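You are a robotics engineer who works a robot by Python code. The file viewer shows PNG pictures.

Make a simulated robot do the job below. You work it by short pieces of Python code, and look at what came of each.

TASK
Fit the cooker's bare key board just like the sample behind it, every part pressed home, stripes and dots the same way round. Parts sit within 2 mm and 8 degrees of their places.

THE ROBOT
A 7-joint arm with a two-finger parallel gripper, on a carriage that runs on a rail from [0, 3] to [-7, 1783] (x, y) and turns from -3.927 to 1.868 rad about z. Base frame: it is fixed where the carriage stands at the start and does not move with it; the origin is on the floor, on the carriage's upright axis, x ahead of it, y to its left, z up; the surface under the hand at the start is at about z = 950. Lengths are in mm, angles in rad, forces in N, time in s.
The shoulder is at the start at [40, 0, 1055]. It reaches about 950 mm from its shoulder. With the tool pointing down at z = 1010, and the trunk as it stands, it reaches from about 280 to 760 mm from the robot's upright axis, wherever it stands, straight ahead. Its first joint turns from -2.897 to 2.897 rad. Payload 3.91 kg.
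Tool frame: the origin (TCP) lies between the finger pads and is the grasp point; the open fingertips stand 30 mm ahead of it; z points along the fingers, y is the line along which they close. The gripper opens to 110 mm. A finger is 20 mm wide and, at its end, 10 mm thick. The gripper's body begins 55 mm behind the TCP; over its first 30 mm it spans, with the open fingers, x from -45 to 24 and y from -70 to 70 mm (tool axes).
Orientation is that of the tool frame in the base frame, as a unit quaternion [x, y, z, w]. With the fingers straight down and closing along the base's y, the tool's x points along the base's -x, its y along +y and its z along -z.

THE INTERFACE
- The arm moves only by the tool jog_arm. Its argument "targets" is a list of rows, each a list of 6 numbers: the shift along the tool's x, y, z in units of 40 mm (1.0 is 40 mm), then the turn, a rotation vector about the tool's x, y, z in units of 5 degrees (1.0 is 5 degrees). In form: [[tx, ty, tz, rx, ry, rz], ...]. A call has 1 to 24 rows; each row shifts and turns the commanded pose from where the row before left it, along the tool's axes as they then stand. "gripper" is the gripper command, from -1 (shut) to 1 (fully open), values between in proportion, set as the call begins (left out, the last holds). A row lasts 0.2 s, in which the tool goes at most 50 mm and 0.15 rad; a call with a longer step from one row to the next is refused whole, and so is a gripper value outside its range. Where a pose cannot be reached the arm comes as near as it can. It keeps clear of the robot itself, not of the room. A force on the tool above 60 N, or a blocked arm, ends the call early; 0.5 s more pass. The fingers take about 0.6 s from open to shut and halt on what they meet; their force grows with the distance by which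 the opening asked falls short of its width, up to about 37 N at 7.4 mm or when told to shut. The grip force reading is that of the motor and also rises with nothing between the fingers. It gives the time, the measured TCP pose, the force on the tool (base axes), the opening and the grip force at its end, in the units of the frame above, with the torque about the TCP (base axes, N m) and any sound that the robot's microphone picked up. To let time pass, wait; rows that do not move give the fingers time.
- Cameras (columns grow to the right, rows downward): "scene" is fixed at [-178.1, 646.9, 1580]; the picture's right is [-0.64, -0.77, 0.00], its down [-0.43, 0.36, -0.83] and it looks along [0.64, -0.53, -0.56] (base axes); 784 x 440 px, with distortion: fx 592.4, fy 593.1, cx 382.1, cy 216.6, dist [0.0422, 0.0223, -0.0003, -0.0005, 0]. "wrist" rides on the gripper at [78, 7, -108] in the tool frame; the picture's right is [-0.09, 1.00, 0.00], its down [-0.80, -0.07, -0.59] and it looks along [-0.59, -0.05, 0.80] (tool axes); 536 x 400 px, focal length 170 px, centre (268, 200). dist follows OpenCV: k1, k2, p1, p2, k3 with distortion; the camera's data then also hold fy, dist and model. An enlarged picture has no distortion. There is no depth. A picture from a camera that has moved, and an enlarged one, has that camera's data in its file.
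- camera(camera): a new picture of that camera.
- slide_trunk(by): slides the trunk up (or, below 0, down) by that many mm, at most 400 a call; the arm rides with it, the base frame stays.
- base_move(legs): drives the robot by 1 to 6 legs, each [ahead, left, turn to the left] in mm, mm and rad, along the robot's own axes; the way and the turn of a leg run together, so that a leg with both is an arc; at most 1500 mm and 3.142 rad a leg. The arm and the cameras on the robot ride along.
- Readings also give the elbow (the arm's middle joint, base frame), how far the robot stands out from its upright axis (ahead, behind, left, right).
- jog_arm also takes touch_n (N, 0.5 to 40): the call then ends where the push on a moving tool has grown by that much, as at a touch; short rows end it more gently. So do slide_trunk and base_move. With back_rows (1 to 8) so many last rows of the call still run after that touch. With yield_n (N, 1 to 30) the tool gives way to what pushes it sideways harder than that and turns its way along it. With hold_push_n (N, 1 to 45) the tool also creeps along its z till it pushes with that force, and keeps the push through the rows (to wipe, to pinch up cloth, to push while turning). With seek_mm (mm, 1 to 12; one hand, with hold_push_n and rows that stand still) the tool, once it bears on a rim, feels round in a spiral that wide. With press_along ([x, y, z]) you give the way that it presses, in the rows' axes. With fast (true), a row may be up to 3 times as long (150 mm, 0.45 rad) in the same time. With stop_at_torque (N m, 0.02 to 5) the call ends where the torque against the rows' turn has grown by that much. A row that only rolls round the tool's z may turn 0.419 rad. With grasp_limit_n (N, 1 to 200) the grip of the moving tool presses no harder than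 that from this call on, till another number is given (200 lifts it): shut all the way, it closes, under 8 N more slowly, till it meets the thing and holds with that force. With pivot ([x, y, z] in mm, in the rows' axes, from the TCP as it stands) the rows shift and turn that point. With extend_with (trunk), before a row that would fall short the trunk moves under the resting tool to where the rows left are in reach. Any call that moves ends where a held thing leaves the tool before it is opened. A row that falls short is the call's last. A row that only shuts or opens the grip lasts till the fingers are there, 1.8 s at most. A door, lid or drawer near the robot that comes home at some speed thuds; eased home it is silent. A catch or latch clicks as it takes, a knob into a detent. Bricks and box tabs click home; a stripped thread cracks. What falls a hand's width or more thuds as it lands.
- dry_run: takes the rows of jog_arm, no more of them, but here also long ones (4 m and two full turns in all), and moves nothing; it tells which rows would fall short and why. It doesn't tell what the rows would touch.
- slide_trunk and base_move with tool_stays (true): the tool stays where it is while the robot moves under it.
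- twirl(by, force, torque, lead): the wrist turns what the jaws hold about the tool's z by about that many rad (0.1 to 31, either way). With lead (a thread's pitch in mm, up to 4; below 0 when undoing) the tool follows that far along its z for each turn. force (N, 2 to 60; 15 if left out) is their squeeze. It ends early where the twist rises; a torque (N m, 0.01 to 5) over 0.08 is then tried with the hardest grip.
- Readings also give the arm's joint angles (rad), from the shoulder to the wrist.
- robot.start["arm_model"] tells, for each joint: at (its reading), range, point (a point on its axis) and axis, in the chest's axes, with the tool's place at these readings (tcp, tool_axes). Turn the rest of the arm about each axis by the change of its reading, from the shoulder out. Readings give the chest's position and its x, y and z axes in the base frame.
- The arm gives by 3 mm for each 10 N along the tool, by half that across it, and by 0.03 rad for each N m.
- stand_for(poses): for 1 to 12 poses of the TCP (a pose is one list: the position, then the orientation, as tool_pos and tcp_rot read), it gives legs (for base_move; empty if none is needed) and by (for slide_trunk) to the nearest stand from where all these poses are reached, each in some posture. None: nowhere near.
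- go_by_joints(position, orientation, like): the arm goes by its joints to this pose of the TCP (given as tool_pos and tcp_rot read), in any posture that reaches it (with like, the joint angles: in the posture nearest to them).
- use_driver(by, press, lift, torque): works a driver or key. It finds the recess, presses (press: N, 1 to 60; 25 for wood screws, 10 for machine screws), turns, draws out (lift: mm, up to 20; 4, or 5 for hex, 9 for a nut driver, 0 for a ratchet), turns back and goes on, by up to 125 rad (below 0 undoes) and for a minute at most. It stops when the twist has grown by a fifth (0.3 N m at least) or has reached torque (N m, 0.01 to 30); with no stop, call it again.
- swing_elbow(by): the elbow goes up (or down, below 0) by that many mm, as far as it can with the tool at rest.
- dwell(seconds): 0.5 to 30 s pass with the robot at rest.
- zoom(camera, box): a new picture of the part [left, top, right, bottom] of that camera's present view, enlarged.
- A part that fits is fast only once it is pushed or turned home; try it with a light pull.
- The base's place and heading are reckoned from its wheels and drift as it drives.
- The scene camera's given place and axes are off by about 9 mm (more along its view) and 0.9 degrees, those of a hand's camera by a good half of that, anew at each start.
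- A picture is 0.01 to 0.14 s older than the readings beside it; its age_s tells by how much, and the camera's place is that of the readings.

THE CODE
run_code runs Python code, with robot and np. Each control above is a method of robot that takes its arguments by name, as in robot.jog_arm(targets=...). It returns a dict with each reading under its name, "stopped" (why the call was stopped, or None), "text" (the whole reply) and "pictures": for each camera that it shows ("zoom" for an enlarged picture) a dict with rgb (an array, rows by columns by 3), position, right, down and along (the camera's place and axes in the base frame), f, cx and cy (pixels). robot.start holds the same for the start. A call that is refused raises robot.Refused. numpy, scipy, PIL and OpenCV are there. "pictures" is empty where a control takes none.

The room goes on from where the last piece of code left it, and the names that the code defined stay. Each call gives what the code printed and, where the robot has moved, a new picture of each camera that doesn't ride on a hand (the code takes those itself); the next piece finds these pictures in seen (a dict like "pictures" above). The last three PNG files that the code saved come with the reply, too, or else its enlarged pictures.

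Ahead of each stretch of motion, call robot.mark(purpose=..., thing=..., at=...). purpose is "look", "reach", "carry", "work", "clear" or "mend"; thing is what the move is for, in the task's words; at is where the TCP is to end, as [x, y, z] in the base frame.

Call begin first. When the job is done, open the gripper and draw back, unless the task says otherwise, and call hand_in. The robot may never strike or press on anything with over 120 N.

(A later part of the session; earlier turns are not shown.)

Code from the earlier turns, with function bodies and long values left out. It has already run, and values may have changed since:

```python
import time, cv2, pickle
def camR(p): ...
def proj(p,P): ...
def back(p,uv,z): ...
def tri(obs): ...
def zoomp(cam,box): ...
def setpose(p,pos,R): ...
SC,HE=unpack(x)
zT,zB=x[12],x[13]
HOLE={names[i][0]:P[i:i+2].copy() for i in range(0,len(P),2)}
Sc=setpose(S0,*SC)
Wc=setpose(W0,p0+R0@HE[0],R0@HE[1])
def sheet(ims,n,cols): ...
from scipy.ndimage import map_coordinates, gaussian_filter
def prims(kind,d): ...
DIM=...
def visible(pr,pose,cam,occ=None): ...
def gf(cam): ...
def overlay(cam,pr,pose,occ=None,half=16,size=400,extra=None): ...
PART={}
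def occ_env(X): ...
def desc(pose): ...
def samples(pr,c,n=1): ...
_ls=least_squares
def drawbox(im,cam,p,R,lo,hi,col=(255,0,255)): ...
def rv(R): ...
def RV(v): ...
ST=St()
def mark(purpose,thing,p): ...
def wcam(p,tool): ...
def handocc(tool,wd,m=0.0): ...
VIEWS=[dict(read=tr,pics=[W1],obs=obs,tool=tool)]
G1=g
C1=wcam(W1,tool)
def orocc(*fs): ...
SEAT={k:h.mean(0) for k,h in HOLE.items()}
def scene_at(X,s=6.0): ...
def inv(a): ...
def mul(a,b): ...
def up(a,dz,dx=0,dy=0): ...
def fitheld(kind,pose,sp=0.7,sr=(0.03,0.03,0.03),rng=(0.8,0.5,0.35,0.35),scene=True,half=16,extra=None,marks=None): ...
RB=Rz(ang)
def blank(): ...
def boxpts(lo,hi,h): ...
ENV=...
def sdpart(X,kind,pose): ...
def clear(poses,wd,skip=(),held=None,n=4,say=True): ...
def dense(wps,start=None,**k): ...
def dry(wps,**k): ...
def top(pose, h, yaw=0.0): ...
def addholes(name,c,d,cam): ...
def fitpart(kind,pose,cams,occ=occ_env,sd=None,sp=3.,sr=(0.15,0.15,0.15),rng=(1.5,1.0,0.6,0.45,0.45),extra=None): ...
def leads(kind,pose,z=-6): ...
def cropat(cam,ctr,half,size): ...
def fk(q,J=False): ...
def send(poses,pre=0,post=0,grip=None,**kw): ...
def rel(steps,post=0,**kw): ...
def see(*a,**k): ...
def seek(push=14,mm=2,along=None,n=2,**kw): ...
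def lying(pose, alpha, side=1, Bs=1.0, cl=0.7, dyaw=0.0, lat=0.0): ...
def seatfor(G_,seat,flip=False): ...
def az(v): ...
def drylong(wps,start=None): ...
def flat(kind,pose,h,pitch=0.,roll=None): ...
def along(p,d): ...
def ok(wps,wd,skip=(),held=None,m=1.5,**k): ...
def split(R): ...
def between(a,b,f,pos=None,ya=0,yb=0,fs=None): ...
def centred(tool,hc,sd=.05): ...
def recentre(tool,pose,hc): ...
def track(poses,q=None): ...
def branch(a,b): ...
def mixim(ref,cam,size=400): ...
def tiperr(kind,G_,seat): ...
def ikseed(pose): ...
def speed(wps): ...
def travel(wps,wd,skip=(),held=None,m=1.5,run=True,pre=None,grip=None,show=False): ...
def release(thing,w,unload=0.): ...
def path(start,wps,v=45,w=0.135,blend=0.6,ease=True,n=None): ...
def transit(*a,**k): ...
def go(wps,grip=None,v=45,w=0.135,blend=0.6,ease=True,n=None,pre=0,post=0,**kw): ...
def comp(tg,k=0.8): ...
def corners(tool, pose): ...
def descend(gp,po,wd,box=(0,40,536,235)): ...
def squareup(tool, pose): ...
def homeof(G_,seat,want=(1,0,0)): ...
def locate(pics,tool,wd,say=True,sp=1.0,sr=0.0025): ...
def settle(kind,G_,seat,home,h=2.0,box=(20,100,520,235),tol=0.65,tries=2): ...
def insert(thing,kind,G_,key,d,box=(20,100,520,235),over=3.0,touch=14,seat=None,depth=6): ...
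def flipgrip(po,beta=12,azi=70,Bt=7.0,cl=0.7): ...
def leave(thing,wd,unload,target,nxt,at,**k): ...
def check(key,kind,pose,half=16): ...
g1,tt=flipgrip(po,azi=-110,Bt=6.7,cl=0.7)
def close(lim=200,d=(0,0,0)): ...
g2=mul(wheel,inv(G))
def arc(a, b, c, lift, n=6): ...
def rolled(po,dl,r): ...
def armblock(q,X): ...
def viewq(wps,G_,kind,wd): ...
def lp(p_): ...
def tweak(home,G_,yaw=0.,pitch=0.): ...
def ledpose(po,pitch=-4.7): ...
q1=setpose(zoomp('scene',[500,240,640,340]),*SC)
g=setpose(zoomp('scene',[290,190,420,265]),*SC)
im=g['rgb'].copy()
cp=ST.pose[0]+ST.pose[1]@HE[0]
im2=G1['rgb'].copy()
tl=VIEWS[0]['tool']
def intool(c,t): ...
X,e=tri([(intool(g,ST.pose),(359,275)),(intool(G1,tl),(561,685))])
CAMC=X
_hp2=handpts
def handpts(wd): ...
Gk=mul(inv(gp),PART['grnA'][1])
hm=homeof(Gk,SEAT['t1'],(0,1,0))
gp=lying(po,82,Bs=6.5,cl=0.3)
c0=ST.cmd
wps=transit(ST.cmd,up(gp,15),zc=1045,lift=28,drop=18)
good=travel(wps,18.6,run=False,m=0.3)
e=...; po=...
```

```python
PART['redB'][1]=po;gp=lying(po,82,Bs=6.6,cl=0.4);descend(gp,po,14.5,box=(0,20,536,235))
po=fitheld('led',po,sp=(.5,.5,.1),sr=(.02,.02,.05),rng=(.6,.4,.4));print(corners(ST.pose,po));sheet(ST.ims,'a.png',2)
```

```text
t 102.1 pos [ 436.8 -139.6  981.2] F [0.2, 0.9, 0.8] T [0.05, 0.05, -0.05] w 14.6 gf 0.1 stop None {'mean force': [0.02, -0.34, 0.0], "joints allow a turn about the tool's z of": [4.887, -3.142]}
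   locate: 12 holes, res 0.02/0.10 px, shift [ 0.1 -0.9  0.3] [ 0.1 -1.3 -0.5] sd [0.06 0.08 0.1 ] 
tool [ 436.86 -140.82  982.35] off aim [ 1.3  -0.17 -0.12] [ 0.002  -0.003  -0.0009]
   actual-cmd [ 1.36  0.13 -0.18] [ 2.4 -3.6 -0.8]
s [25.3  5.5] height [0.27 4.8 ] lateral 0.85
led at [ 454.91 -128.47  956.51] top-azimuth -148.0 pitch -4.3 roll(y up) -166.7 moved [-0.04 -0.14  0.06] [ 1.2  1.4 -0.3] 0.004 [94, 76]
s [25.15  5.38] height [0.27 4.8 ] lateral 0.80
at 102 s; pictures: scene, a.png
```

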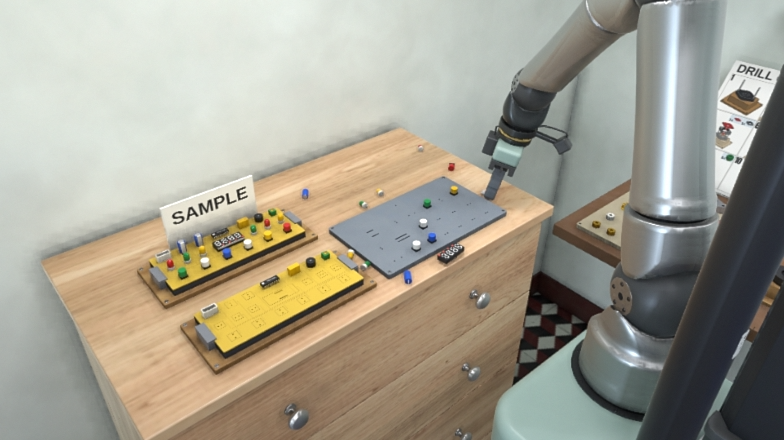

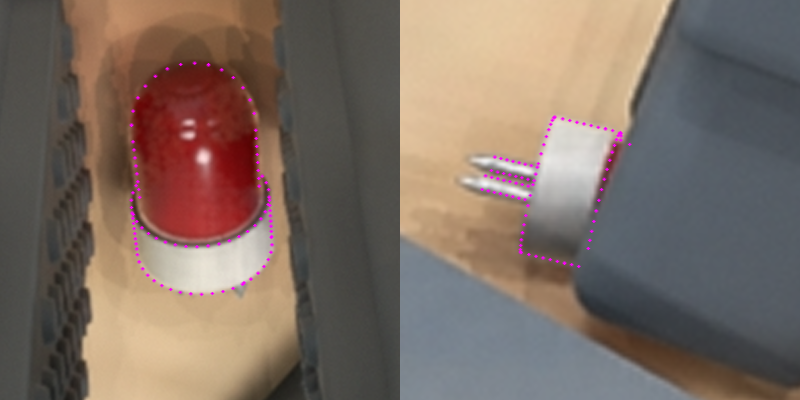

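```python
def fitled(po,k,sr=(.04,.06,.12)):
    pc=recentre(ST.pose,po,9)
    p_=fitheld('led',pc,sp=(.6,.6,.5),sr=sr,rng=(.9,.6,.4,.35),extra=centred(ST.pose,9,.1))
    ST.ims=[overlay(c,prims('led',DIM['led']),p_,orocc(occ_env,handocc(ST.pose,ST.r['gripper_width'],.3)),extra=leads('led',p_,-6.2),half=15) for c in ST.fc];print(corners(ST.pose,p_));return p_
dv=gp[0]-ST.pose[0];dv[2]=0.1;rel([dv],post=1);close(30)
see(box=(0,20,536,235),near=po[0]+po[1]@[0,0,6],say=False)
po=fitled(po,'redB');ref=ST.cams[1];G=mul(inv(ST.pose),po);sheet(ST.ims,'a.png',2)
home=homeof(G,SEAT['L1']);print('azimuth',az(home[1][:,2]),home[1][2,2]);clear([home],9,skip=('redB',))
```

```text
t 102.8 pos [ 434.1 -141.9  984.1] F [-0.4, 1.0, -0.1] T [0.04, 0.01, 0.0] w 14.6 gf 0.0 stop None {"joints allow a turn about the tool's z of": [4.887, -1.92]}
t 103.5 pos [ 434.4 -143.2  983.9] F [0.1, -0.5, -0.8] T [-0.02, 0.02, -0.01] w 8.7 gf 29.2 stop None {'mean force': [0.15, 0.16, -0.05], "joints allow a turn about the tool's z of": [4.887, -1.92]}
   locate: 12 holes, res 0.03/0.09 px, shift [ 0.  -0.9 -0.3] [ 0.7 -1.3 -1.4] sd [0.06 0.07 0.1 ] 
   actual-cmd [ 0.33 -0.18  0.12] [ 1.9 -4.  -0.5]
led at [ 454.85 -128.32  956.62] top-azimuth -149.1 pitch -2.0 roll(y up) -160.4 moved [ 0.13 -0.14  0.12] [ 4.1  5.3 -0.8] 0.006 [32, 87]
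s [27.04  7.42] height [0.66 5.2 ] lateral -0.07
azimuth 19.495982240636955 -0.1931560812558304
clear: finger-clampL 4.5@0, finger-board 7.1@0, body-table 13.8@0, body-board 17.5@0
at 104 s; pictures: scene, a.png
```

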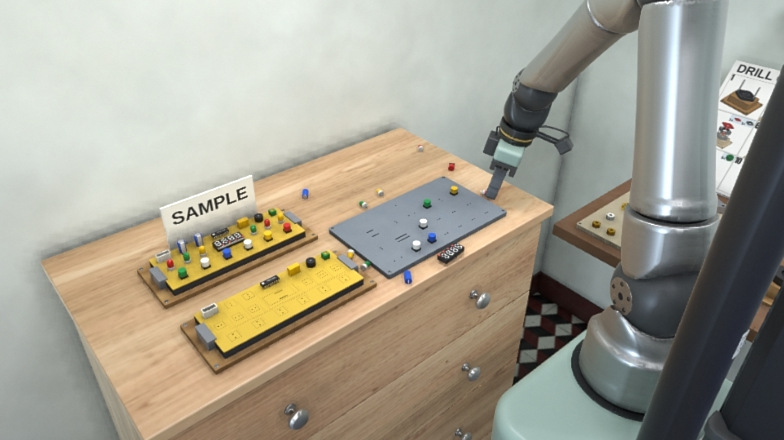

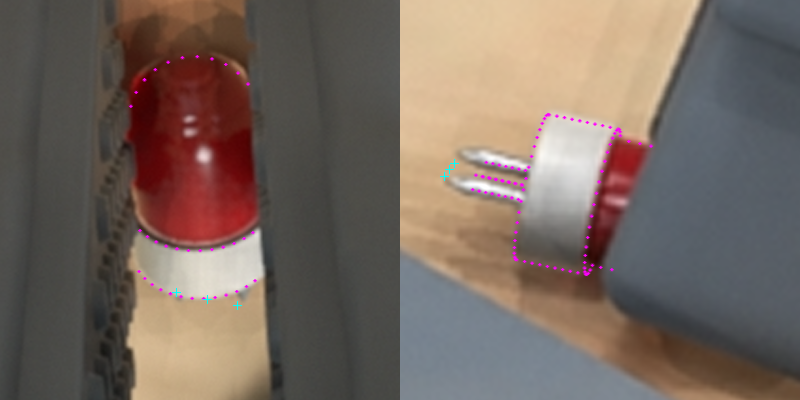

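```python
def showleads(kind,po,cams,half=11,size=600,name='a.png',ctr=1.):
    ims=[];ST.qs=[]
    for c in cams:
        q=cropat(c,po[0]+po[1]@[0,0,ctr],half,size);ST.qs.append(q);im=q['rgb'].copy();pr_=prims(kind,DIM[kind]);oc=handocc(ST.pose,ST.r['gripper_width'],.3)
        v=visible(pr_,po,c,oc);Pp,_,ids=samples(pr_,po[1].T@(c['position']-po[0]));v&=np.array([not(pr_[i][0]=='lead' and pr_[i][2]<1) for i in ids])
        for u in proj(q,Pp[v]@po[1].T+po[0]): cv2.circle(im,(int((u[0]-.5)*16),int((u[1]-.5)*16)),20,(255,0,255),-1,cv2.LINE_AA,4)
        for z in(0,-3,-6.1):
            for u in proj(q,leads(kind,po,z)): cv2.circle(im,(int((u[0]-.5)*16),int((u[1]-.5)*16)),44,(0,0,255),-1,cv2.LINE_AA,4)
        ims.append(im)
    if name: sheet(ims,name,len(ims))
    return ims
pc=recentre(ST.pose,PART['redB'][1],9);print(pc[0]-PART['redB'][1][0]);showleads('led',pc,ST.fc,half=13,ctr=3)
```

```text
[-0.1695512   0.26749792 -0.00018424]
at 104 s; pictures: a.png
```

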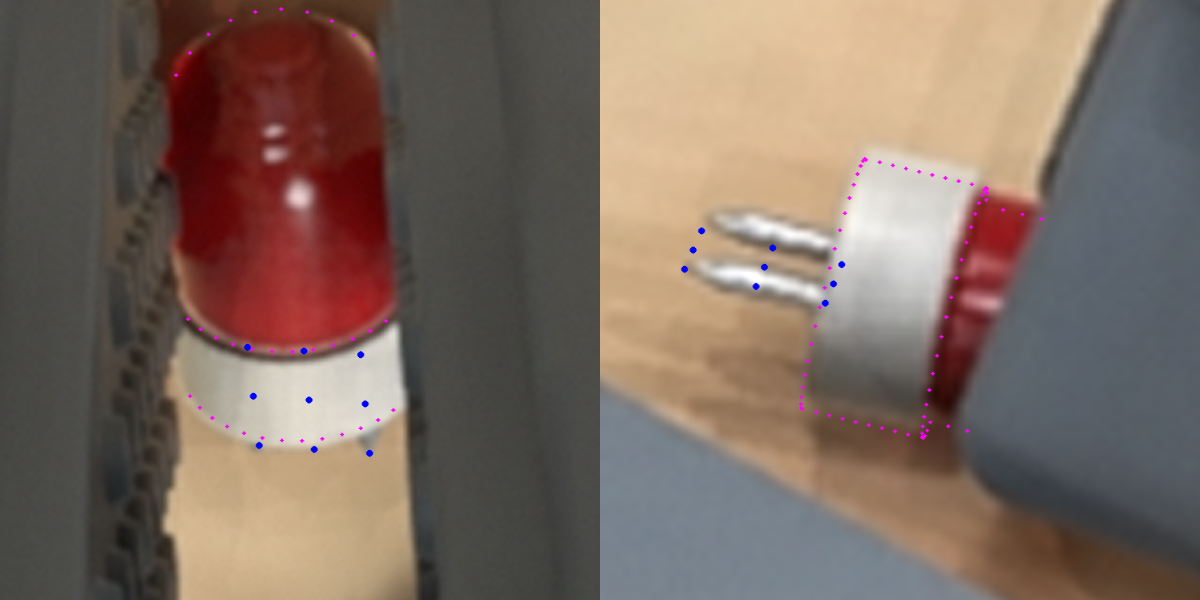

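```python
def leads(kind,pose,z=-6):
    if kind=='ic': L=np.array([[a*4.18,b*2.54,z] for a in(-1,1) for b in range(-5,6)])
    elif kind=='disp': L=np.array([[a*7.5,b*2.54,z] for a in(-1,1) for b in np.arange(-2.5,3)])
    else: L=np.array([[*q[1],z] for q in prims(kind,DIM[kind]) if q[0]=='lead' and q[2]<1])
    return L@pose[1].T+pose[0]
def ridge(kind,po,cam,rg=0.9,zs=np.arange(-4.6,-0.7,0.5)):
    # centre line points of the bright leads, found across each lead
    out=[];oc=orocc(occ_env,handocc(ST.pose,ST.r['gripper_width'],.3));pr_=[q for q in prims(kind,DIM[kind]) if not(q[0]=='lead' and q[2]<1)]
    return out
def fitpts(kind,po,clicks,hc=9,sp=(.5,.5,.5),sr=(.02,.02,.2),held=True):
    qs=ST.qs;cen=centred(ST.pose,hc,.1)
    def ex(p_):
        r=list(cen(p_)) if held else []
        for iq,uv in clicks:
            q=qs[iq];pm=q['f']/((p_[0]-q['position'])@q['along']);P_=proj(q,leads(kind,p_,-5.9));j=np.argmin(np.linalg.norm(proj(q,leads(kind,po,-5.9))-uv,axis=1));r+=list((P_[j]-uv)/pm/0.04)
        return r
    oc=orocc(occ_env,handocc(ST.pose,ST.r['gripper_width'],.5))
    _,p_,_,e=fitpart(kind,po,ST.fc,oc,sp=sp,sr=sr,rng=(.6,.4,.35),extra=ex);print(desc(p_),'moved',(p_[0]-po[0]).round(2));print(corners(ST.pose,p_));return p_
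po=fitpts('led',up(pc,0.55),[(1,(106,216)),(1,(92,266)),(0,(369,453))])
ims=showleads('led',po,ST.fc,half=13,ctr=3,size=400,name=None)
G=mul(inv(ST.pose),po);home=homeof(G,SEAT['L1']);print('azimuth',az(home[1][:,2]),home[1][2,2]);clear([home],9,skip=('redB',))
def carry(thing,k,kind,G_,home,wd,seat,h=15,box=(20,100,520,235),zc=1050,holes=None,**kw):
    wps=transit(ST.cmd,up(home,h),zc=zc,lift=25,drop=20,**kw);mark('carry',thing,home[0])
    if not travel(wps,wd,skip=(k,),held=(kind,G_)): return None
    see(box=box,near=mul(ST.pose,G_)[0]+[0,0,4],say=False);p_=mul(ST.pose,G_);print('tips',tiperr(kind,G_,seat).round(2))
    return showleads(kind,p_,[ST.cams[1]],half=13,ctr=3,size=400,name=None)+[mixim(ref,ST.cams[1])]
o=carry('red LED','redB','led',G,home,9,SEAT['L1'])
sheet(ims+(o or []),'a.png',4)
```

```text
at [ 454.81 -128.15  956.96] top-azimuth -147.3 pitch -4.4 roll(y up) -174.4 moved [ 0.02 -0.08 -0.03]
s [27.29  7.52] height [0.66 5.2 ] lateral -0.05
azimuth 5.964091270647123 -0.15113557069154324
clear: finger-clampL 5.0@0, finger-board 7.5@0, body-table 10.1@0, finger-holder 21.2@0
w 0.19 max joint step [0.09 0.04 0.05 0.03 0.19 0.1  0.09] end q [-0.84  0.66  0.44  2.04 -2.03  1.44 -0.55]
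clear: held-table 3.1@0, finger-table 3.4@0, held-board 8.7@65, finger-tray 9.3@0
22 rows; every row is in reach
t 108.4 pos [ 401.9  444.4 1011.9] F [-0.5, 0.4, -0.6] T [0.03, 0.03, 0.04] w 8.7 gf 28.8 stop None {'mean force': [-0.14, 0.3, 0.37], "joints allow a turn about the tool's z of": [4.014, -2.443]}
q [-0.824, 0.668, 0.464, 2.042, -2.037, 1.449, -0.552]
   locate: 16 holes, res 0.03/0.11 px, shift [-0.2 -0.2  0. ] [0.6 1.6 0.5] sd [0.06 0.03 0.08] 
   actual-cmd [-0.44 -0.32  1.31] [ 2.8 -0.8 -2.6]
tips [-0.41 -0.31 10.39]
at 108 s; pictures: scene, a.png
```

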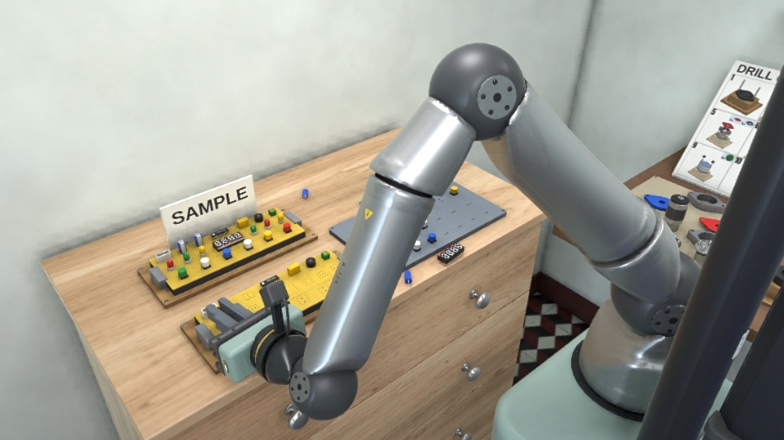

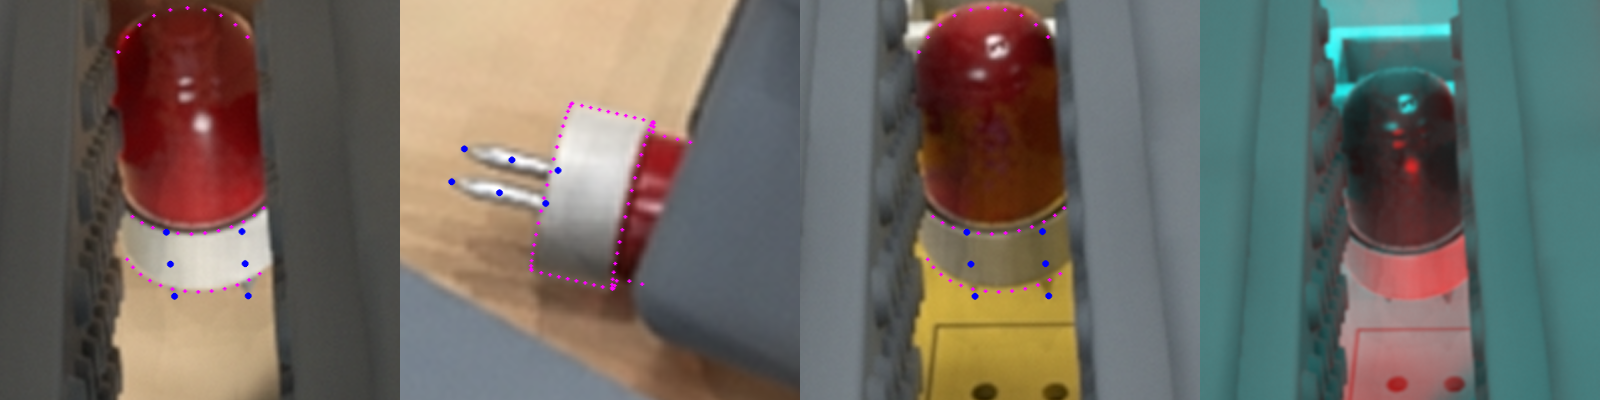

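```python
def place(thing,kind,G_,key,home,tol=0.8,**kw):
    d=settle(kind,G_,SEAT[key],home,tol=tol,**({'box':kw['box']} if 'box' in kw else {}));r=None;p_=mul(ST.pose,G_)
    if np.hypot(*d[:2])<tol+.1: r,p_=insert(thing,kind,G_,key,d,**kw)
    sheet([overlay(ST.cams[-1],prims(kind,DIM[kind]),p_,orocc(occ_env,handocc(ST.pose,ST.r['gripper_width'])),half=16),mixim(ref,ST.cams[-1])],'a.png',2);return r,p_
r,po=place('red LED','led',G,'L1',home)
```

```text
t 109.6 pos [ 402.2  441.2 1003.4] F [-1.2, 1.7, -0.2] T [0.0, 0.03, 0.03] w 8.7 gf 29.0 stop None {'mean force': [-0.88, 0.12, 1.3], "joints allow a turn about the tool's z of": [4.014, -2.443]}
   locate: 14 holes, res 0.02/0.09 px, shift [-0.4  0.7 -0. ] [ 1.2 -1.5  0.6] sd [0.06 0.02 0.06] 
   actual-cmd [-0.52 -0.58 -0.56] [ 4.3 -1.9  3.9]
  tips off [-0.14 -0.1   0.5 ]
t 111.4 pos [403.9 441.6 996.1] F [-1.6, 0.7, 4.7] T [0.03, -0.1, 0.1] w 8.7 gf 29.2 stop None {'mean force': [-1.88, 0.97, 5.41], "joints allow a turn about the tool's z of": [4.014, -2.618], 'heard': 'snap'}
   locate: 18 holes, res 0.04/0.17 px, shift [ 0.7 -0.8 -0.3] [-0.3  0.2  0.5] sd [0.04 0.02 0.05] 
   actual-cmd [-0.48 -1.38  2.63] [ 6.1 -7.9  7. ]
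  seat off [ 0.14 -0.71  0.36] at [430.1  444.61 974.7 ] yaw 0.7 tilt [-0.4 -0.3] snap
at 111 s; pictures: scene, a.png
```

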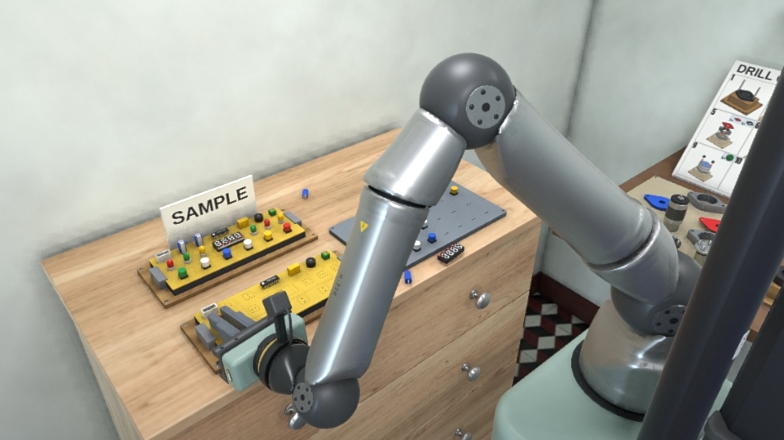

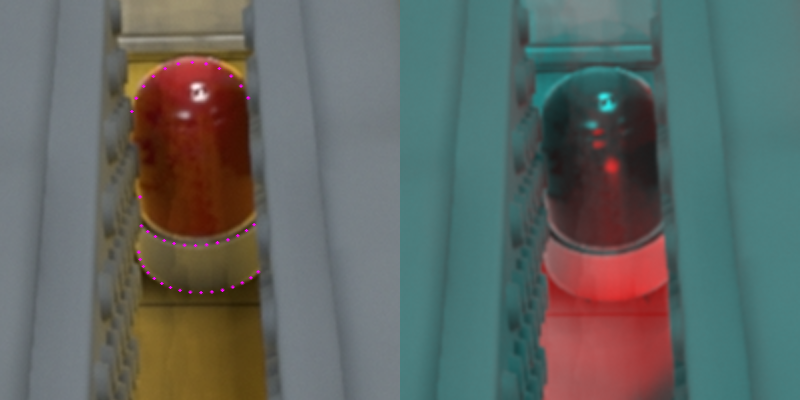

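```python
rel([(0,0,-1.0),(0,0,-1.0)],post=2);see(box=(20,100,520,235),say=False);po=mul(ST.pose,G);print((po[0]-SEAT['L1']).round(2))
PART['redB'][1]=(np.r_[po[0][:2],zB],RB);ST.done.append('L1')
def unload(): return float(np.clip(ST.pose[0][2]-ST.cmd[0][2],0,6))
def goled(prev,k,name,al=82,wd=16,**kw):
    po=PART[k][1];gp=lying(po,al,Bs=6.8,cl=0.3)
    if not leave(prev,wd,unload()+0.2,up(gp,15),name,gp[0],**{'zc':1055,'lift':28,'drop':18,**kw}): return None
    see(box=(0,20,536,235),near=po[0]+po[1]@[0,0,6],say=False)
    oc=orocc(occ_env,handocc(ST.pose,wd,.5));cams=[ST.cams[1],Sc,Wc];_,po,d,e=fitpart('led',po,cams,[oc,occ_env,occ_env],sp=(1,1,.3),sr=(.03,.03,.2),rng=(.8,.5,.4,.4));print(desc(po),(po[0]-PART[k][1][0]).round(2))
    PART[k][1]=po;return showleads('led',po,[ST.cams[1],scene_at(po[0])],half=15,ctr=5,size=400,name=None)
o=goled('red LED','yelA','yellow LED')
sheet((o or [])+[check('L1','led',PART['redB'][1])],'a.png',3)
```

```text
t 112.3 pos [400.7 441.1 995.4] F [-1.9, 1.0, 8.6] T [0.04, -0.2, 0.07] w 8.7 gf 29.2 stop None {'mean force': [-2.25, 0.85, 8.38], "joints allow a turn about the tool's z of": [4.014, -2.618]}
   locate: 16 holes, res 0.03/0.12 px, shift [-0.3  0.6  0.6] [ 1.4 -1.   1.7] sd [0.05 0.02 0.05] 
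   actual-cmd [-0.54 -1.37  3.86] [  6.8 -11.2   6.6]
[ 0.15 -0.69 -0.32]
w 0.16 max joint step [0.12 0.04 0.04 0.06 0.14 0.09 0.14] end q [ 0.37  0.74  0.63  1.39 -0.34  1.32 -2.6 ]
clear: finger-redB 2.3@0, finger-clampL 7.2@0, finger-board 9.7@0, finger-yelA 10.3@62
21 rows; every row is in reach
t 113.0 pos [403.6 441.  997.2] F [-0.3, -0.3, 0.8] T [0.04, 0.02, 0.02] w 15.9 gf 0.0 stop None {'mean force': [-0.37, 0.12, -0.35], "joints allow a turn about the tool's z of": [4.014, -2.618]}
t 117.7 pos [599.7  24.1 998. ] F [-0.2, 0.1, 0.4] T [-0.01, 0.01, -0.01] w 15.9 gf 0.1 stop None {'mean force': [-0.15, 0.13, -0.35], "joints allow a turn about the tool's z of": [6.283, -0.873]}
q [0.379, 0.757, 0.658, 1.384, -0.356, 1.337, -2.587]
   locate: 2 holes, res 0.01/0.02 px, shift [ 1.4  0.5 -0.4] [ 0.7 -0.8  0.8] sd [0.25 0.26 0.28] DOUBTFUL
   actual-cmd [1.68 1.18 0.21] [ 0.2  2.2 -1.3]
at [576.29  29.13 956.41] top-azimuth -14.5 pitch -3.7 roll(y up) -169.5 [ 0.11 -0.03 -0.13]
L1 seated [ 0.05 -0.64 -0.14] at [430.02 444.68 974.2 ] yaw 0.2 tilt [-0.1 -0.3]
at 118 s; pictures: scene, a.png
```

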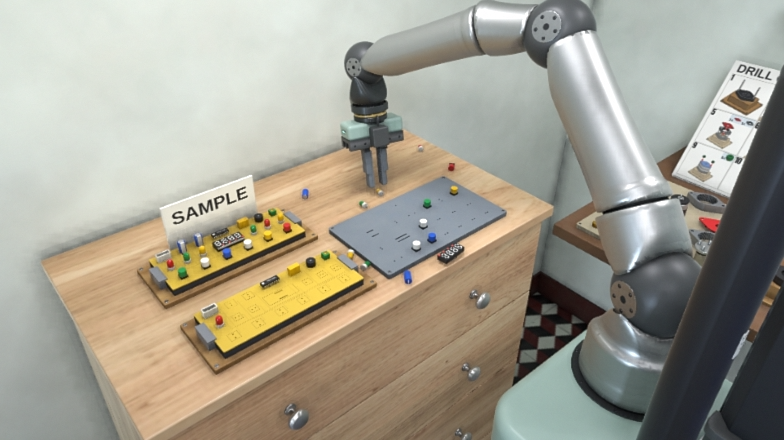

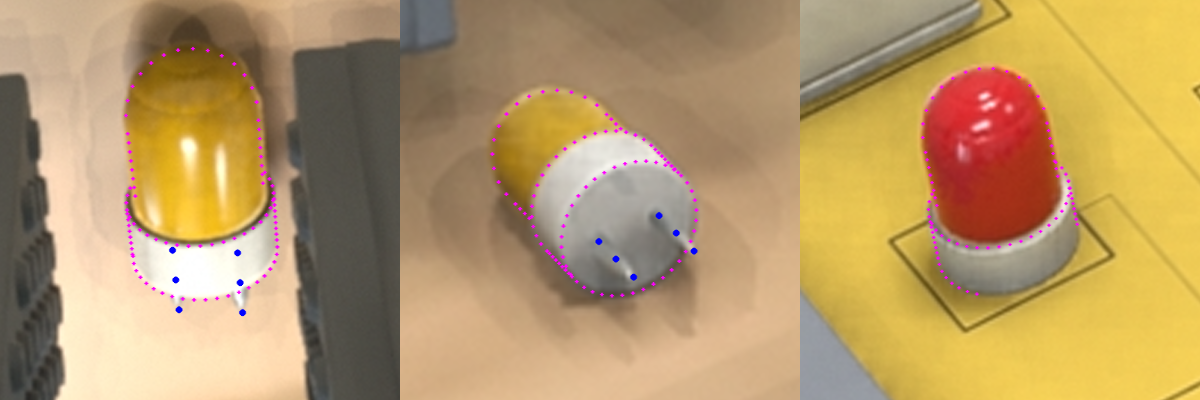

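```python
def screwblob(cam,X,r0=2.85):
    c=np.array(X,float);a=np.linspace(0,2*np.pi,48,endpoint=False);E=np.c_[np.cos(a),np.sin(a),0*a];g=gf(cam)
    for rg in(1.3,0.8,0.5):
        rr=np.arange(r0-rg-.2,r0+rg+.21,0.05);uv=proj(cam,c+E[:,None]*rr[None,:,None])
        if uv.min()<2 or uv[...,0].max()>g.shape[1]-2 or uv[...,1].max()>g.shape[0]-2: return None
        I=np.stack([map_coordinates(g[...,ch],[uv[...,1]-.5,uv[...,0]-.5],order=1) for ch in range(3)],-1);Gd=np.linalg.norm(I[:,8:]-I[:,:-8],axis=-1);r2=rr[4:-4]
        Wt=np.clip(Gd-0.7*Gd.max(1,keepdims=True),0,None)+1e-9;re=(Wt*r2).sum(1)/Wt.sum(1)
        s_=_ls(lambda x:(re-x[2]-E[:,:2]@x[:2])/0.1,[0,0,r0],loss='cauchy');c[:2]+=s_.x[:2]
    if np.median(abs(s_.fun))>1.0 or abs(s_.x[2]-r0)>0.3: return None
    return proj(cam,c),s_.x[2]
SCR=[(537.9,174),(380.1,173.5),(381.3,-103.9),(539.1,-103.4),(478.8,210.7),(378.9,210.4),(543.8,211),(542.5,478.7)]
out=[]
for xy in SCR:
    X=np.r_[xy,960.6];ob=[(c,screwblob(c,X)) for c in(Sc,Wc,C1)];ob=[(c,o_) for c,o_ in ob if o_ is not None]
    X2,e=tri([(c,o_[0]) for c,o_ in ob]) if len(ob)>1 else (X,[9]);print(X2.round(2),np.round(e,2),[round(o_[1],2) for c,o_ in ob]);out.append(X2)
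blank()
```

```text
[537.9 174.  960.6] [9] [np.float64(2.84)]
[380.11 173.62 960.77] [0.03 0.05 0.05] [np.float64(2.76), np.float64(2.85), np.float64(2.89)]
[ 381.3 -103.9  960.6] [9] [np.float64(2.81)]
[ 538.84 -102.96  961.04] [0.21 0.21] [np.float64(2.96), np.float64(2.66)]
[478.71 210.87 960.91] [0.12 0.11 0.1 ] [np.float64(2.89), np.float64(2.89), np.float64(2.92)]
[378.89 210.53 960.88] [0.06 0.05 0.03] [np.float64(2.85), np.float64(2.85), np.float64(2.87)]
[543.67 211.07 960.88] [0.13 0.13] [np.float64(2.95), np.float64(2.96)]
[542.62 478.67 960.73] [0.09 0.05 0.09] [np.float64(2.76), np.float64(3.06), np.float64(3.02)]
at 118 s; pictures: z.png
```

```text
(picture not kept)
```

```python
SCRW=[back(Sc,screwblob(Sc,np.r_[xy,960.85])[0],960.85) for xy in SCR+[(377.7,478.1),(477.7,478.6)]]
_loc=locate
def locate(pics,tool,wd,say=True,sp=1.0,sr=0.0025):
    import io,contextlib
    f_=fk(ST.r['joint angles']);t0=((tool[0]+[0,1.2,1.0])*0.4+0.6*(f_[0]+[0,0,0.7]),RV(0.4*rv(f_[1]@tool[1].T))@tool[1])
    with contextlib.redirect_stdout(io.StringIO()): tool,obs=_loc(pics,tool,wd,say,sp,sr)
    if len(obs)<2: tool=t0;obs=[]
    mk=lambda x:(t0[0]+x[:3],RV(x[3:])@t0[1]);x=np.r_[tool[0]-t0[0],rv(tool[1]@t0[1].T)];oc=handocc(tool,wd,4);so=[]
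    for p in pics: gf(p)
    for it in range(2):
        so=[]
        for ip,p in enumerate(pics):
            c=wcam(p,tool)
            for X in SCRW:
                d=c['position']-X
                if -d@c['along']<20 or d[2]/np.linalg.norm(d)<0.3 or oc(X+d*np.linspace(0,.93,200)[:,None]).any() or occ_env(X+d*np.linspace(0.01,.5,200)[:,None]).any(): continue
                o=screwblob(c,X)
                if o is not None and np.linalg.norm(back(c,o[0],X[2])-X)<1.5: so.append((ip,X,o[0]))
        def f(x):
            cs=[wcam(p,mk(x)) for p in pics]
            return np.concatenate([(proj(cs[ip],HOLE[k][i])-uv)/0.12 for ip,k,i,uv,_ in obs]+[(proj(cs[ip],X)-uv)/0.35 for ip,X,uv in so]+[np.repeat(np.r_[x[:3]/sp,x[3:]/sr]/10,100)])
        s_=_ls(f,x,loss='soft_l1',x_scale=[1,1,1,.005,.005,.005]);x=s_.x;tool=mk(x)
    rs=abs(s_.fun[:-600]) if obs or so else np.array([9.]);sd=np.sqrt(np.diag(np.linalg.inv(s_.jac.T@s_.jac)))[:3]
    ST.good=len(obs)+len(so)>=4 and np.median(rs)<1.0 and np.linalg.norm(x[:3])<3;ST.sd=sd
    print('   fix: %d holes %d screws, res %.1f/%.1f, shift'%(len(obs),len(so),np.median(rs),rs.max()),np.round(x[:3],1),'sd',np.round(sd,2),'' if ST.good else 'DOUBTFUL')
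    return tool,obs
def takeled(k,al=82,box=(0,20,536,235),Bs=6.8):
    po=PART[k][1];gp=lying(po,al,Bs=Bs,cl=0.35);tg=comp(gp);go([up(tg,6),tg],v=10,grip=14.5,post=2);ST.aim=gp
    see(box=box,near=po[0]+po[1]@[0,0,6],say=False)
    oc=orocc(occ_env,handocc(ST.pose,14.5,.5));_,p2,_,_=fitpart('led',po,[ST.cams[1]],oc,sp=(.5,.5,.02),sr=(.003,.003,.003),rng=(.8,.5,.4));print('LED as seen by the hand',(p2[0]-po[0]).round(2),corners(ST.pose,p2))
    dv=gp[0]+(p2[0]-po[0])-ST.pose[0]
    if np.hypot(*dv[:2])>0.7 or dv[2]<-0.5: rel([dv*[.8,.8,1 if dv[2]<0 else 0]],post=1)
    close(30);see(box=box,near=po[0]+po[1]@[0,0,6],say=False);ST.fc=[ST.cams[1],scene_at(po[0])]
    pc=recentre(ST.pose,up(p2,0.2),9);print(corners(ST.pose,pc));showleads('led',pc,ST.fc,half=13,ctr=3);return pc
pc=takeled('yelA');ref=ST.cams[1]
```

```text
t 118.8 pos [598.7  22.1 981.4] F [-0.2, 0.7, 0.2] T [-0.01, 0.0, 0.02] w 14.5 gf 0.0 stop None {'mean force': [0.36, 0.1, -0.22], "joints allow a turn about the tool's z of": [6.283, -0.873]}
   fix: 0 holes 0 screws, res 9.0/9.0, shift [0. 0. 0.] sd [1. 1. 1.] DOUBTFUL
   actual-cmd [ 0.28 -0.37  0.2 ] [-0.   5.9  4.5]
LED as seen by the hand [-0.54  0.02  0.  ] s [26.28  6.49] height [0.37 4.51] lateral -1.54
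t 119.3 pos [597.1  22.3 982.5] F [0.6, -0.1, 0.8] T [0.01, -0.01, -0.01] w 14.5 gf 0.1 stop None {"joints allow a turn about the tool's z of": [6.283, -0.873]}
t 120.4 pos [597.3  21.9 983.4] F [0.4, -0.9, -0.1] T [0.0, 0.03, 0.01] w 8.7 gf 27.3 stop None {'mean force': [-0.25, 0.02, 0.02], "joints allow a turn about the tool's z of": [6.283, -0.873]}
   fix: 0 holes 0 screws, res 9.0/9.0, shift [0. 0. 0.] sd [1. 1. 1.] DOUBTFUL
   actual-cmd [-0.5  -1.14  0.69] [-0.6  5.   5.2]
s [25.86  6.07] height [0.83 4.95] lateral 0.03
at 120 s; pictures: scene, a.png
```

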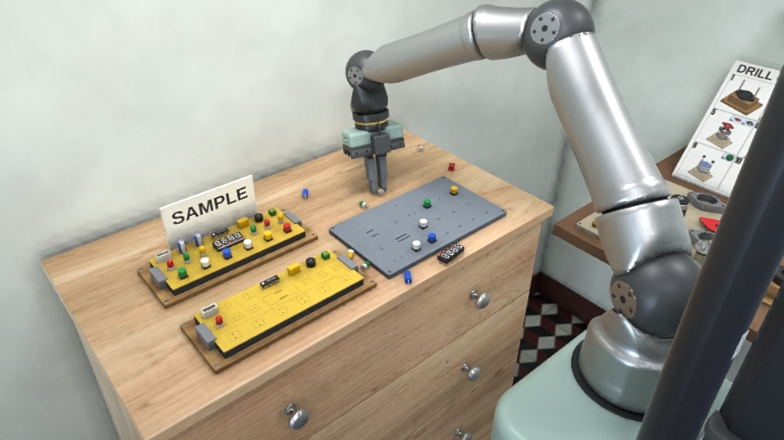

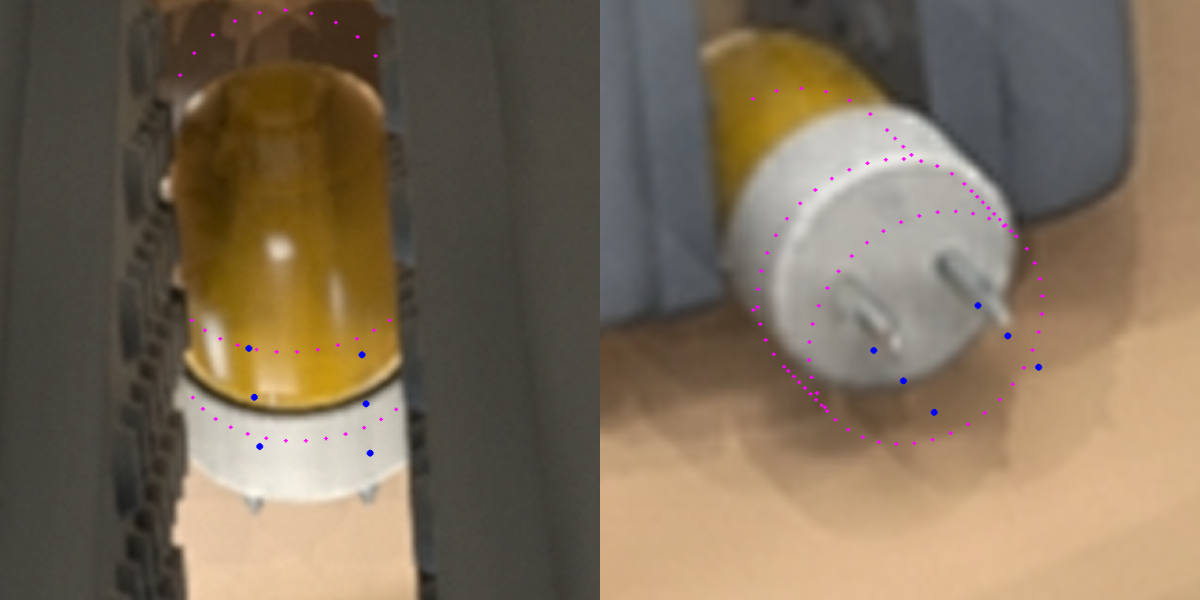

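```python
G=mul(inv(ST.pose),up(pc,2.6))
home=homeof(G,SEAT['L3']);s0=ST.cmd
M=(np.array([470,150,1030.]),s0[1]);wps=[(*up(s0,25),16.),M];mark('carry','yellow LED',home[0])
if travel(wps,9,skip=('yelA',),held=('led',G)):
    see(box=(0,20,536,235),near=mul(ST.pose,G)[0]+mul(ST.pose,G)[1]@[0,0,5],say=False);pc=mul(ST.pose,G);ST.fc=[ST.cams[1],scene_at(pc[0])];showleads('led',pc,ST.fc,half=13,ctr=3);ref=ST.cams[1]
```

```text
w 0.135 max joint step [0.02 0.06 0.03 0.1  0.03 0.04 0.05] end q [ 0.32  0.46  0.79  1.79 -0.21  1.18 -2.36]
clear: finger-table 2.6@0, held-table 4.5@0, finger-grnA 21.5@10, held-tray 22.7@9
8 rows; every row is in reach
t 122.5 pos [ 468.1  150.2 1033.3] F [-0.1, 0.0, -0.5] T [-0.01, 0.01, 0.0] w 8.7 gf 27.7 stop None {'mean force': [0.38, 0.08, -0.71], "joints allow a turn about the tool's z of": [5.76, -1.396]}
q [0.325, 0.457, 0.787, 1.794, -0.206, 1.187, -2.365]
   fix: 31 holes 3 screws, res 0.4/3.3, shift [ 1.  -0.1 -0.7] sd [0.03 0.02 0.02] 
   actual-cmd [-1.13 -1.42  3.31] [-2.1  1.4  3.8]
at 123 s; pictures: scene, a.png
```

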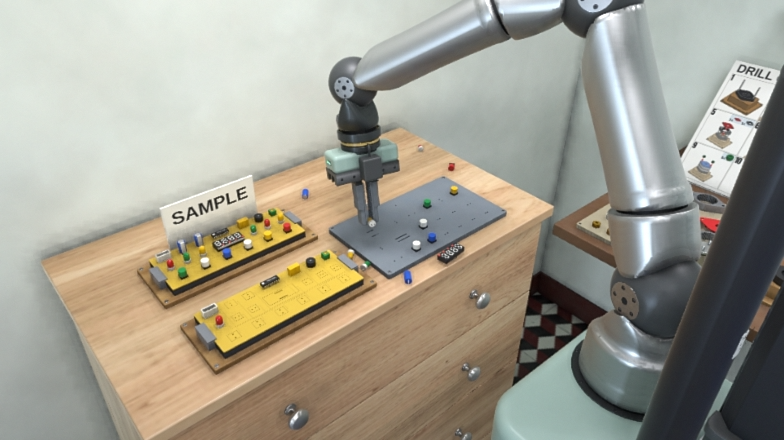

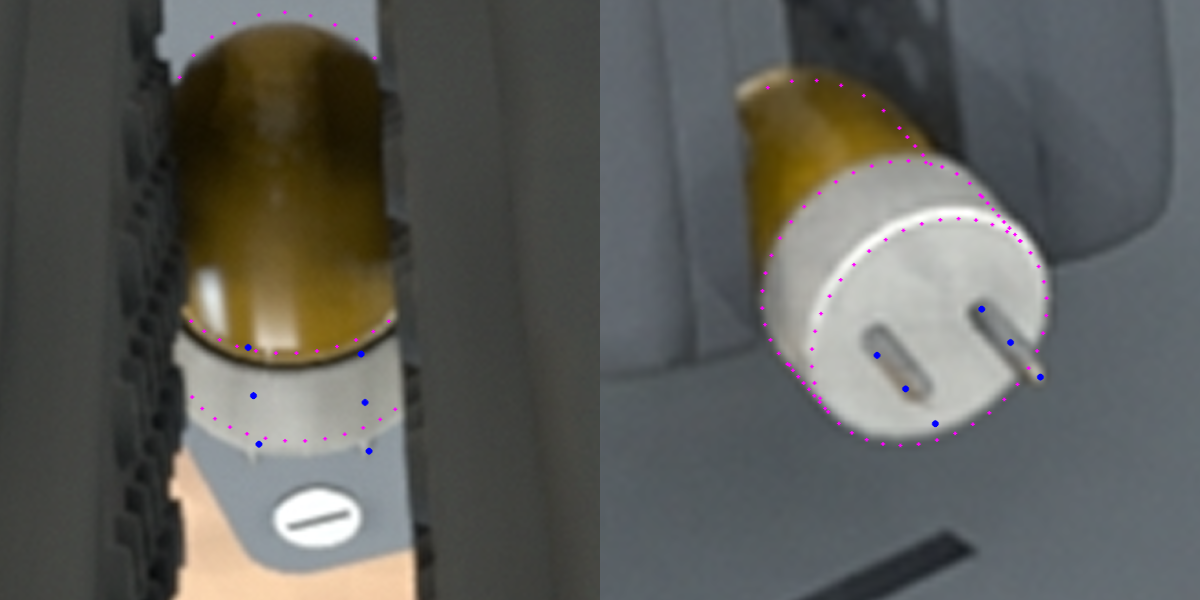

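```python
po=fitpts('led',up(pc,0.5),[(1,(328,404)),(1,(445,384)),(0,(254,463)),(0,(367,455))],sr=(.03,.06,.3));ims=showleads('led',po,ST.fc,half=13,ctr=3,size=400,name=None)
G=mul(inv(ST.pose),po);home=homeof(G,SEAT['L3']);print('azimuth',az(home[1][:,2]),home[1][2,2]);cl_=clear([home],9,skip=('yelA',))
def carry(thing,k,kind,G_,home,wd,seat,h=15,box=(20,100,520,235),zc=1050,lift=25,**kw):
    wps=transit(ST.cmd,up(home,h),zc=zc,lift=max(lift,.01),drop=20,**kw)[0 if lift else 1:];mark('carry',thing,home[0])
    if not travel(wps,wd,skip=(k,),held=(kind,G_)): return None
    see(box=box,near=mul(ST.pose,G_)[0]+[0,0,4],say=False);p_=mul(ST.pose,G_);print('tips',tiperr(kind,G_,seat).round(2))
    return showleads(kind,p_,[ST.cams[1]],half=13,ctr=3,size=400,name=None)+[mixim(ref,ST.cams[1])]
o=carry('yellow LED','yelA','led',G,home,9,SEAT['L3'],lift=0,zc=1040) if cl_>2.5 else None
sheet(ims+(o or []),'a.png',4)
```

```text
at [ 447.34  154.14 1010.2 ] top-azimuth -15.2 pitch -2.6 roll(y up) 177.0 moved [-0.3   0.22  0.1 ]
s [26.31  6.56] height [51.31 55.36] lateral -0.05
azimuth -3.035486029465684 -0.15745343835695225
clear: finger-board 6.4@0, body-table 9.6@0, finger-holder 20.1@0, body-board 21.4@0
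w 0.135 max joint step [0.12 0.03 0.04 0.05 0.12 0.08 0.12] end q [-0.82  0.64  0.44  2.09 -1.91  1.5  -0.53]
clear: held-board 8.7@56, finger-board 21.4@56, finger-trim 22.1@16, finger-film 22.3@28
19 rows; every row is in reach
t 126.8 pos [ 407.3  392.3 1011.8] F [-0.2, 0.4, -0.1] T [-0.01, 0.01, -0.01] w 8.7 gf 27.5 stop None {'mean force': [0.12, -0.01, 0.11], "joints allow a turn about the tool's z of": [3.84, -2.443]}
q [-0.806, 0.646, 0.449, 2.094, -1.922, 1.508, -0.532]
   fix: 13 holes 4 screws, res 0.3/1.2, shift [-0.7  0.3  0.5] sd [0.04 0.02 0.04] 
   actual-cmd [0.61 0.31 0.05] [-1.7 -3.1  3.7]
tips [0.7  0.36 9.18]
at 127 s; pictures: scene, a.png
```

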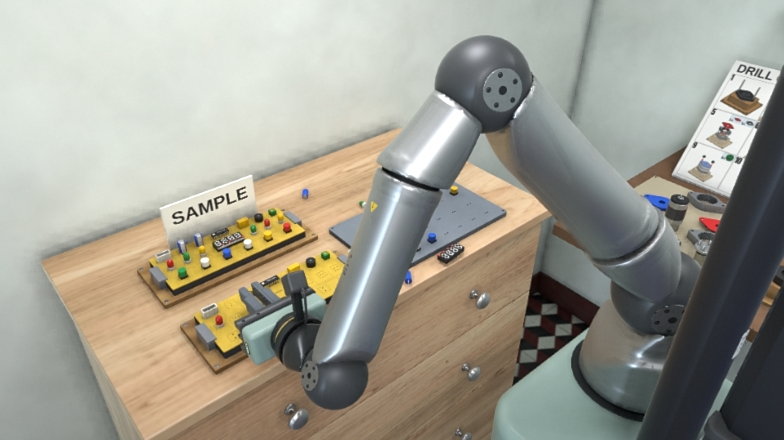

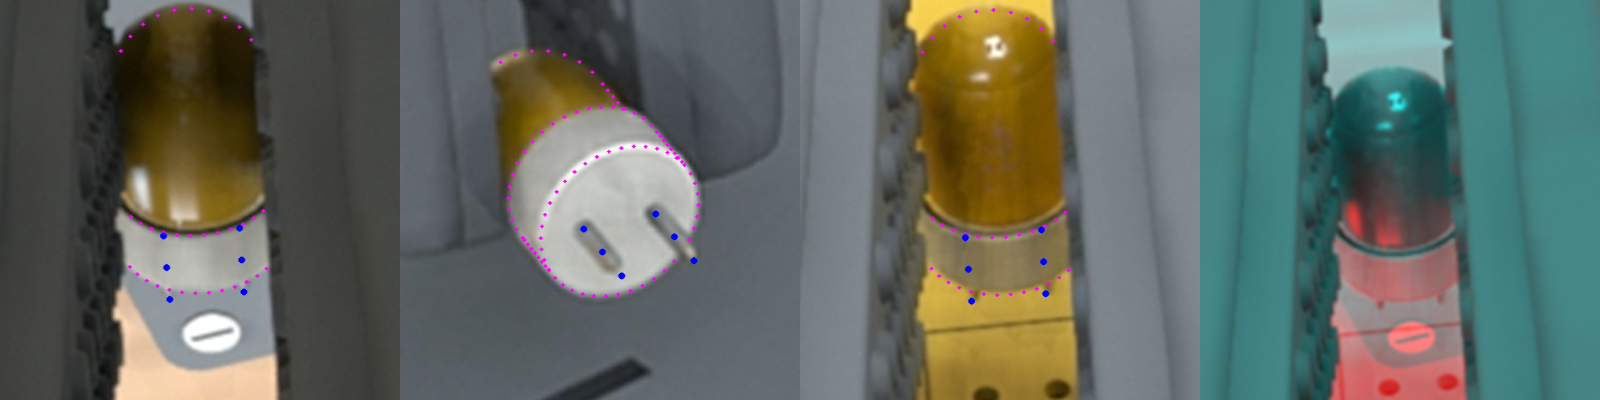

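```python
r,po=place('yellow LED','led',G,'L3',home,over=4.0)
```

```text
t 127.9 pos [ 404.2  391.5 1002.3] F [-0.8, 0.2, 0.1] T [-0.01, -0.01, 0.02] w 8.7 gf 27.9 stop None {'mean force': [-0.16, -0.26, 0.06], "joints allow a turn about the tool's z of": [3.665, -2.443]}
   fix: 13 holes 3 screws, res 0.3/1.8, shift [ 0.4 -0.   0.3] sd [0.04 0.02 0.04] 
   actual-cmd [-0.05 -0.2  -0.4 ] [-3.6 -3.8  4.7]
  tips off [-0.46 -0.45  1.68]
t 129.7 pos [406.8 392.8 994.9] F [3.2, 1.7, 8.0] T [0.01, -0.24, 0.03] w 8.6 gf 28.4 stop None {'mean force': [1.09, 1.99, 6.86], "joints allow a turn about the tool's z of": [3.665, -2.443], 'heard': 'snap'}
   fix: 14 holes 3 screws, res 0.3/1.5, shift [-0.3 -0.1  1. ] sd [0.03 0.02 0.03] 
   actual-cmd [-0.36 -0.27  2.71] [ 8.5 -6.  -1.1]
  seat off [-0.33  0.01 -0.86] at [429.86 391.43 973.48] yaw 0.1 tilt [-0.3 -0.5] snap
at 130 s; pictures: scene, a.png
```

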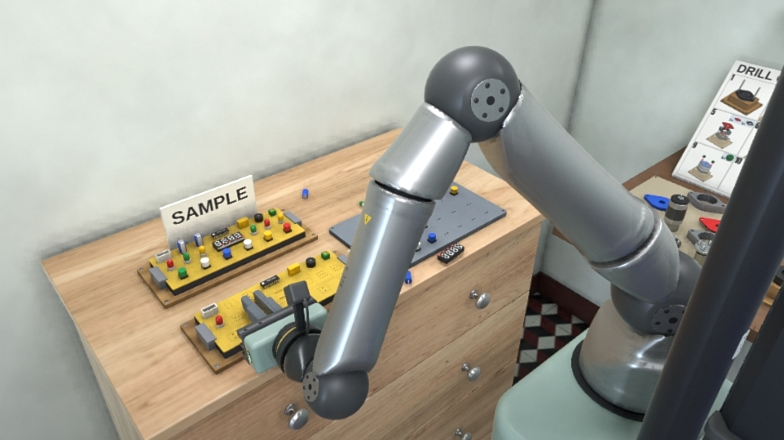

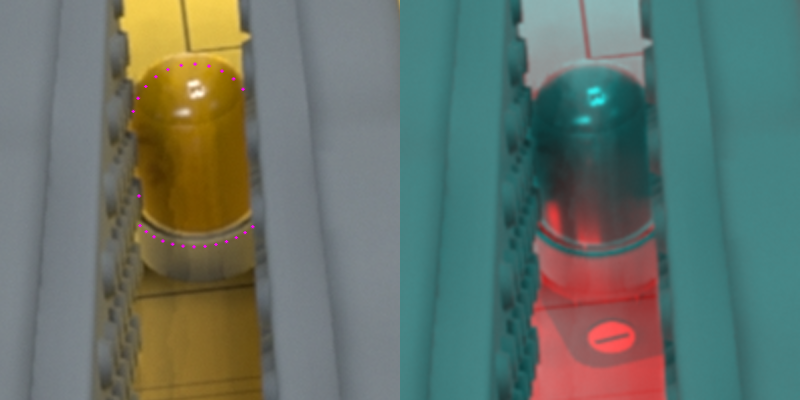

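```python
PART['yelA'][1]=(np.r_[po[0][:2],zB],RB);ST.done.append('L3')
gp=lying(PART['redA'][1],83,Bs=6.8,cl=0.3);print(drylong([up(ST.cmd,30)]+[w_[:2] for w_ in transit(ST.cmd,gp)[1:]]));clear([gp],16,skip=('redA','table'))
o=goled('yellow LED','redA','red LED',al=83,zc=1040)
if o: sheet(o+[check('L3','led',PART['yelA'][1])],'a.png',3)
```

```text
every row is in reach
clear: cam-wall 9.3@0
w 0.16 max joint step [0.1  0.07 0.04 0.11 0.12 0.03 0.13] end q [ 0.47  1.05  0.55  0.75 -0.39  1.6  -2.67]
clear: finger-yelA 3.1@0, finger-board 8.2@0, cam-wall 9.3@62, finger-redA 10.3@65
22 rows; every row is in reach
t 130.4 pos [404.6 392.9 994.1] F [0.0, -1.0, 1.3] T [-0.02, 0.0, 0.01] w 16.5 gf 0.2 stop None {'mean force': [0.16, -0.38, 0.05], "joints allow a turn about the tool's z of": [3.665, -2.443]}
t 135.3 pos [ 681.7 -169.5  996.9] F [-0.4, -0.1, -0.4] T [-0.01, 0.01, -0.01] w 16.5 gf 0.1 stop None {'mean force': [0.31, -0.26, -0.18], "joints allow a turn about the tool's z of": [6.109, -0.349]}
q [0.468, 1.051, 0.559, 0.752, -0.401, 1.6, -2.667]
   fix: 0 holes 0 screws, res 9.0/9.0, shift [0. 0. 0.] sd [1. 1. 1.] DOUBTFUL
   actual-cmd [-1.49 -0.41  0.87] [-5.2  2.6 -0.6]
at [ 664.26 -156.52  956.36] top-azimuth -33.9 pitch -3.3 roll(y up) 147.3 [-0.11  0.11  0.06]
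L3 seated [-0.37 -0.03  0.23] at [429.82 391.38 974.57] yaw 0.2 tilt [0.4 0.5]
at 135 s; pictures: scene, a.png
```

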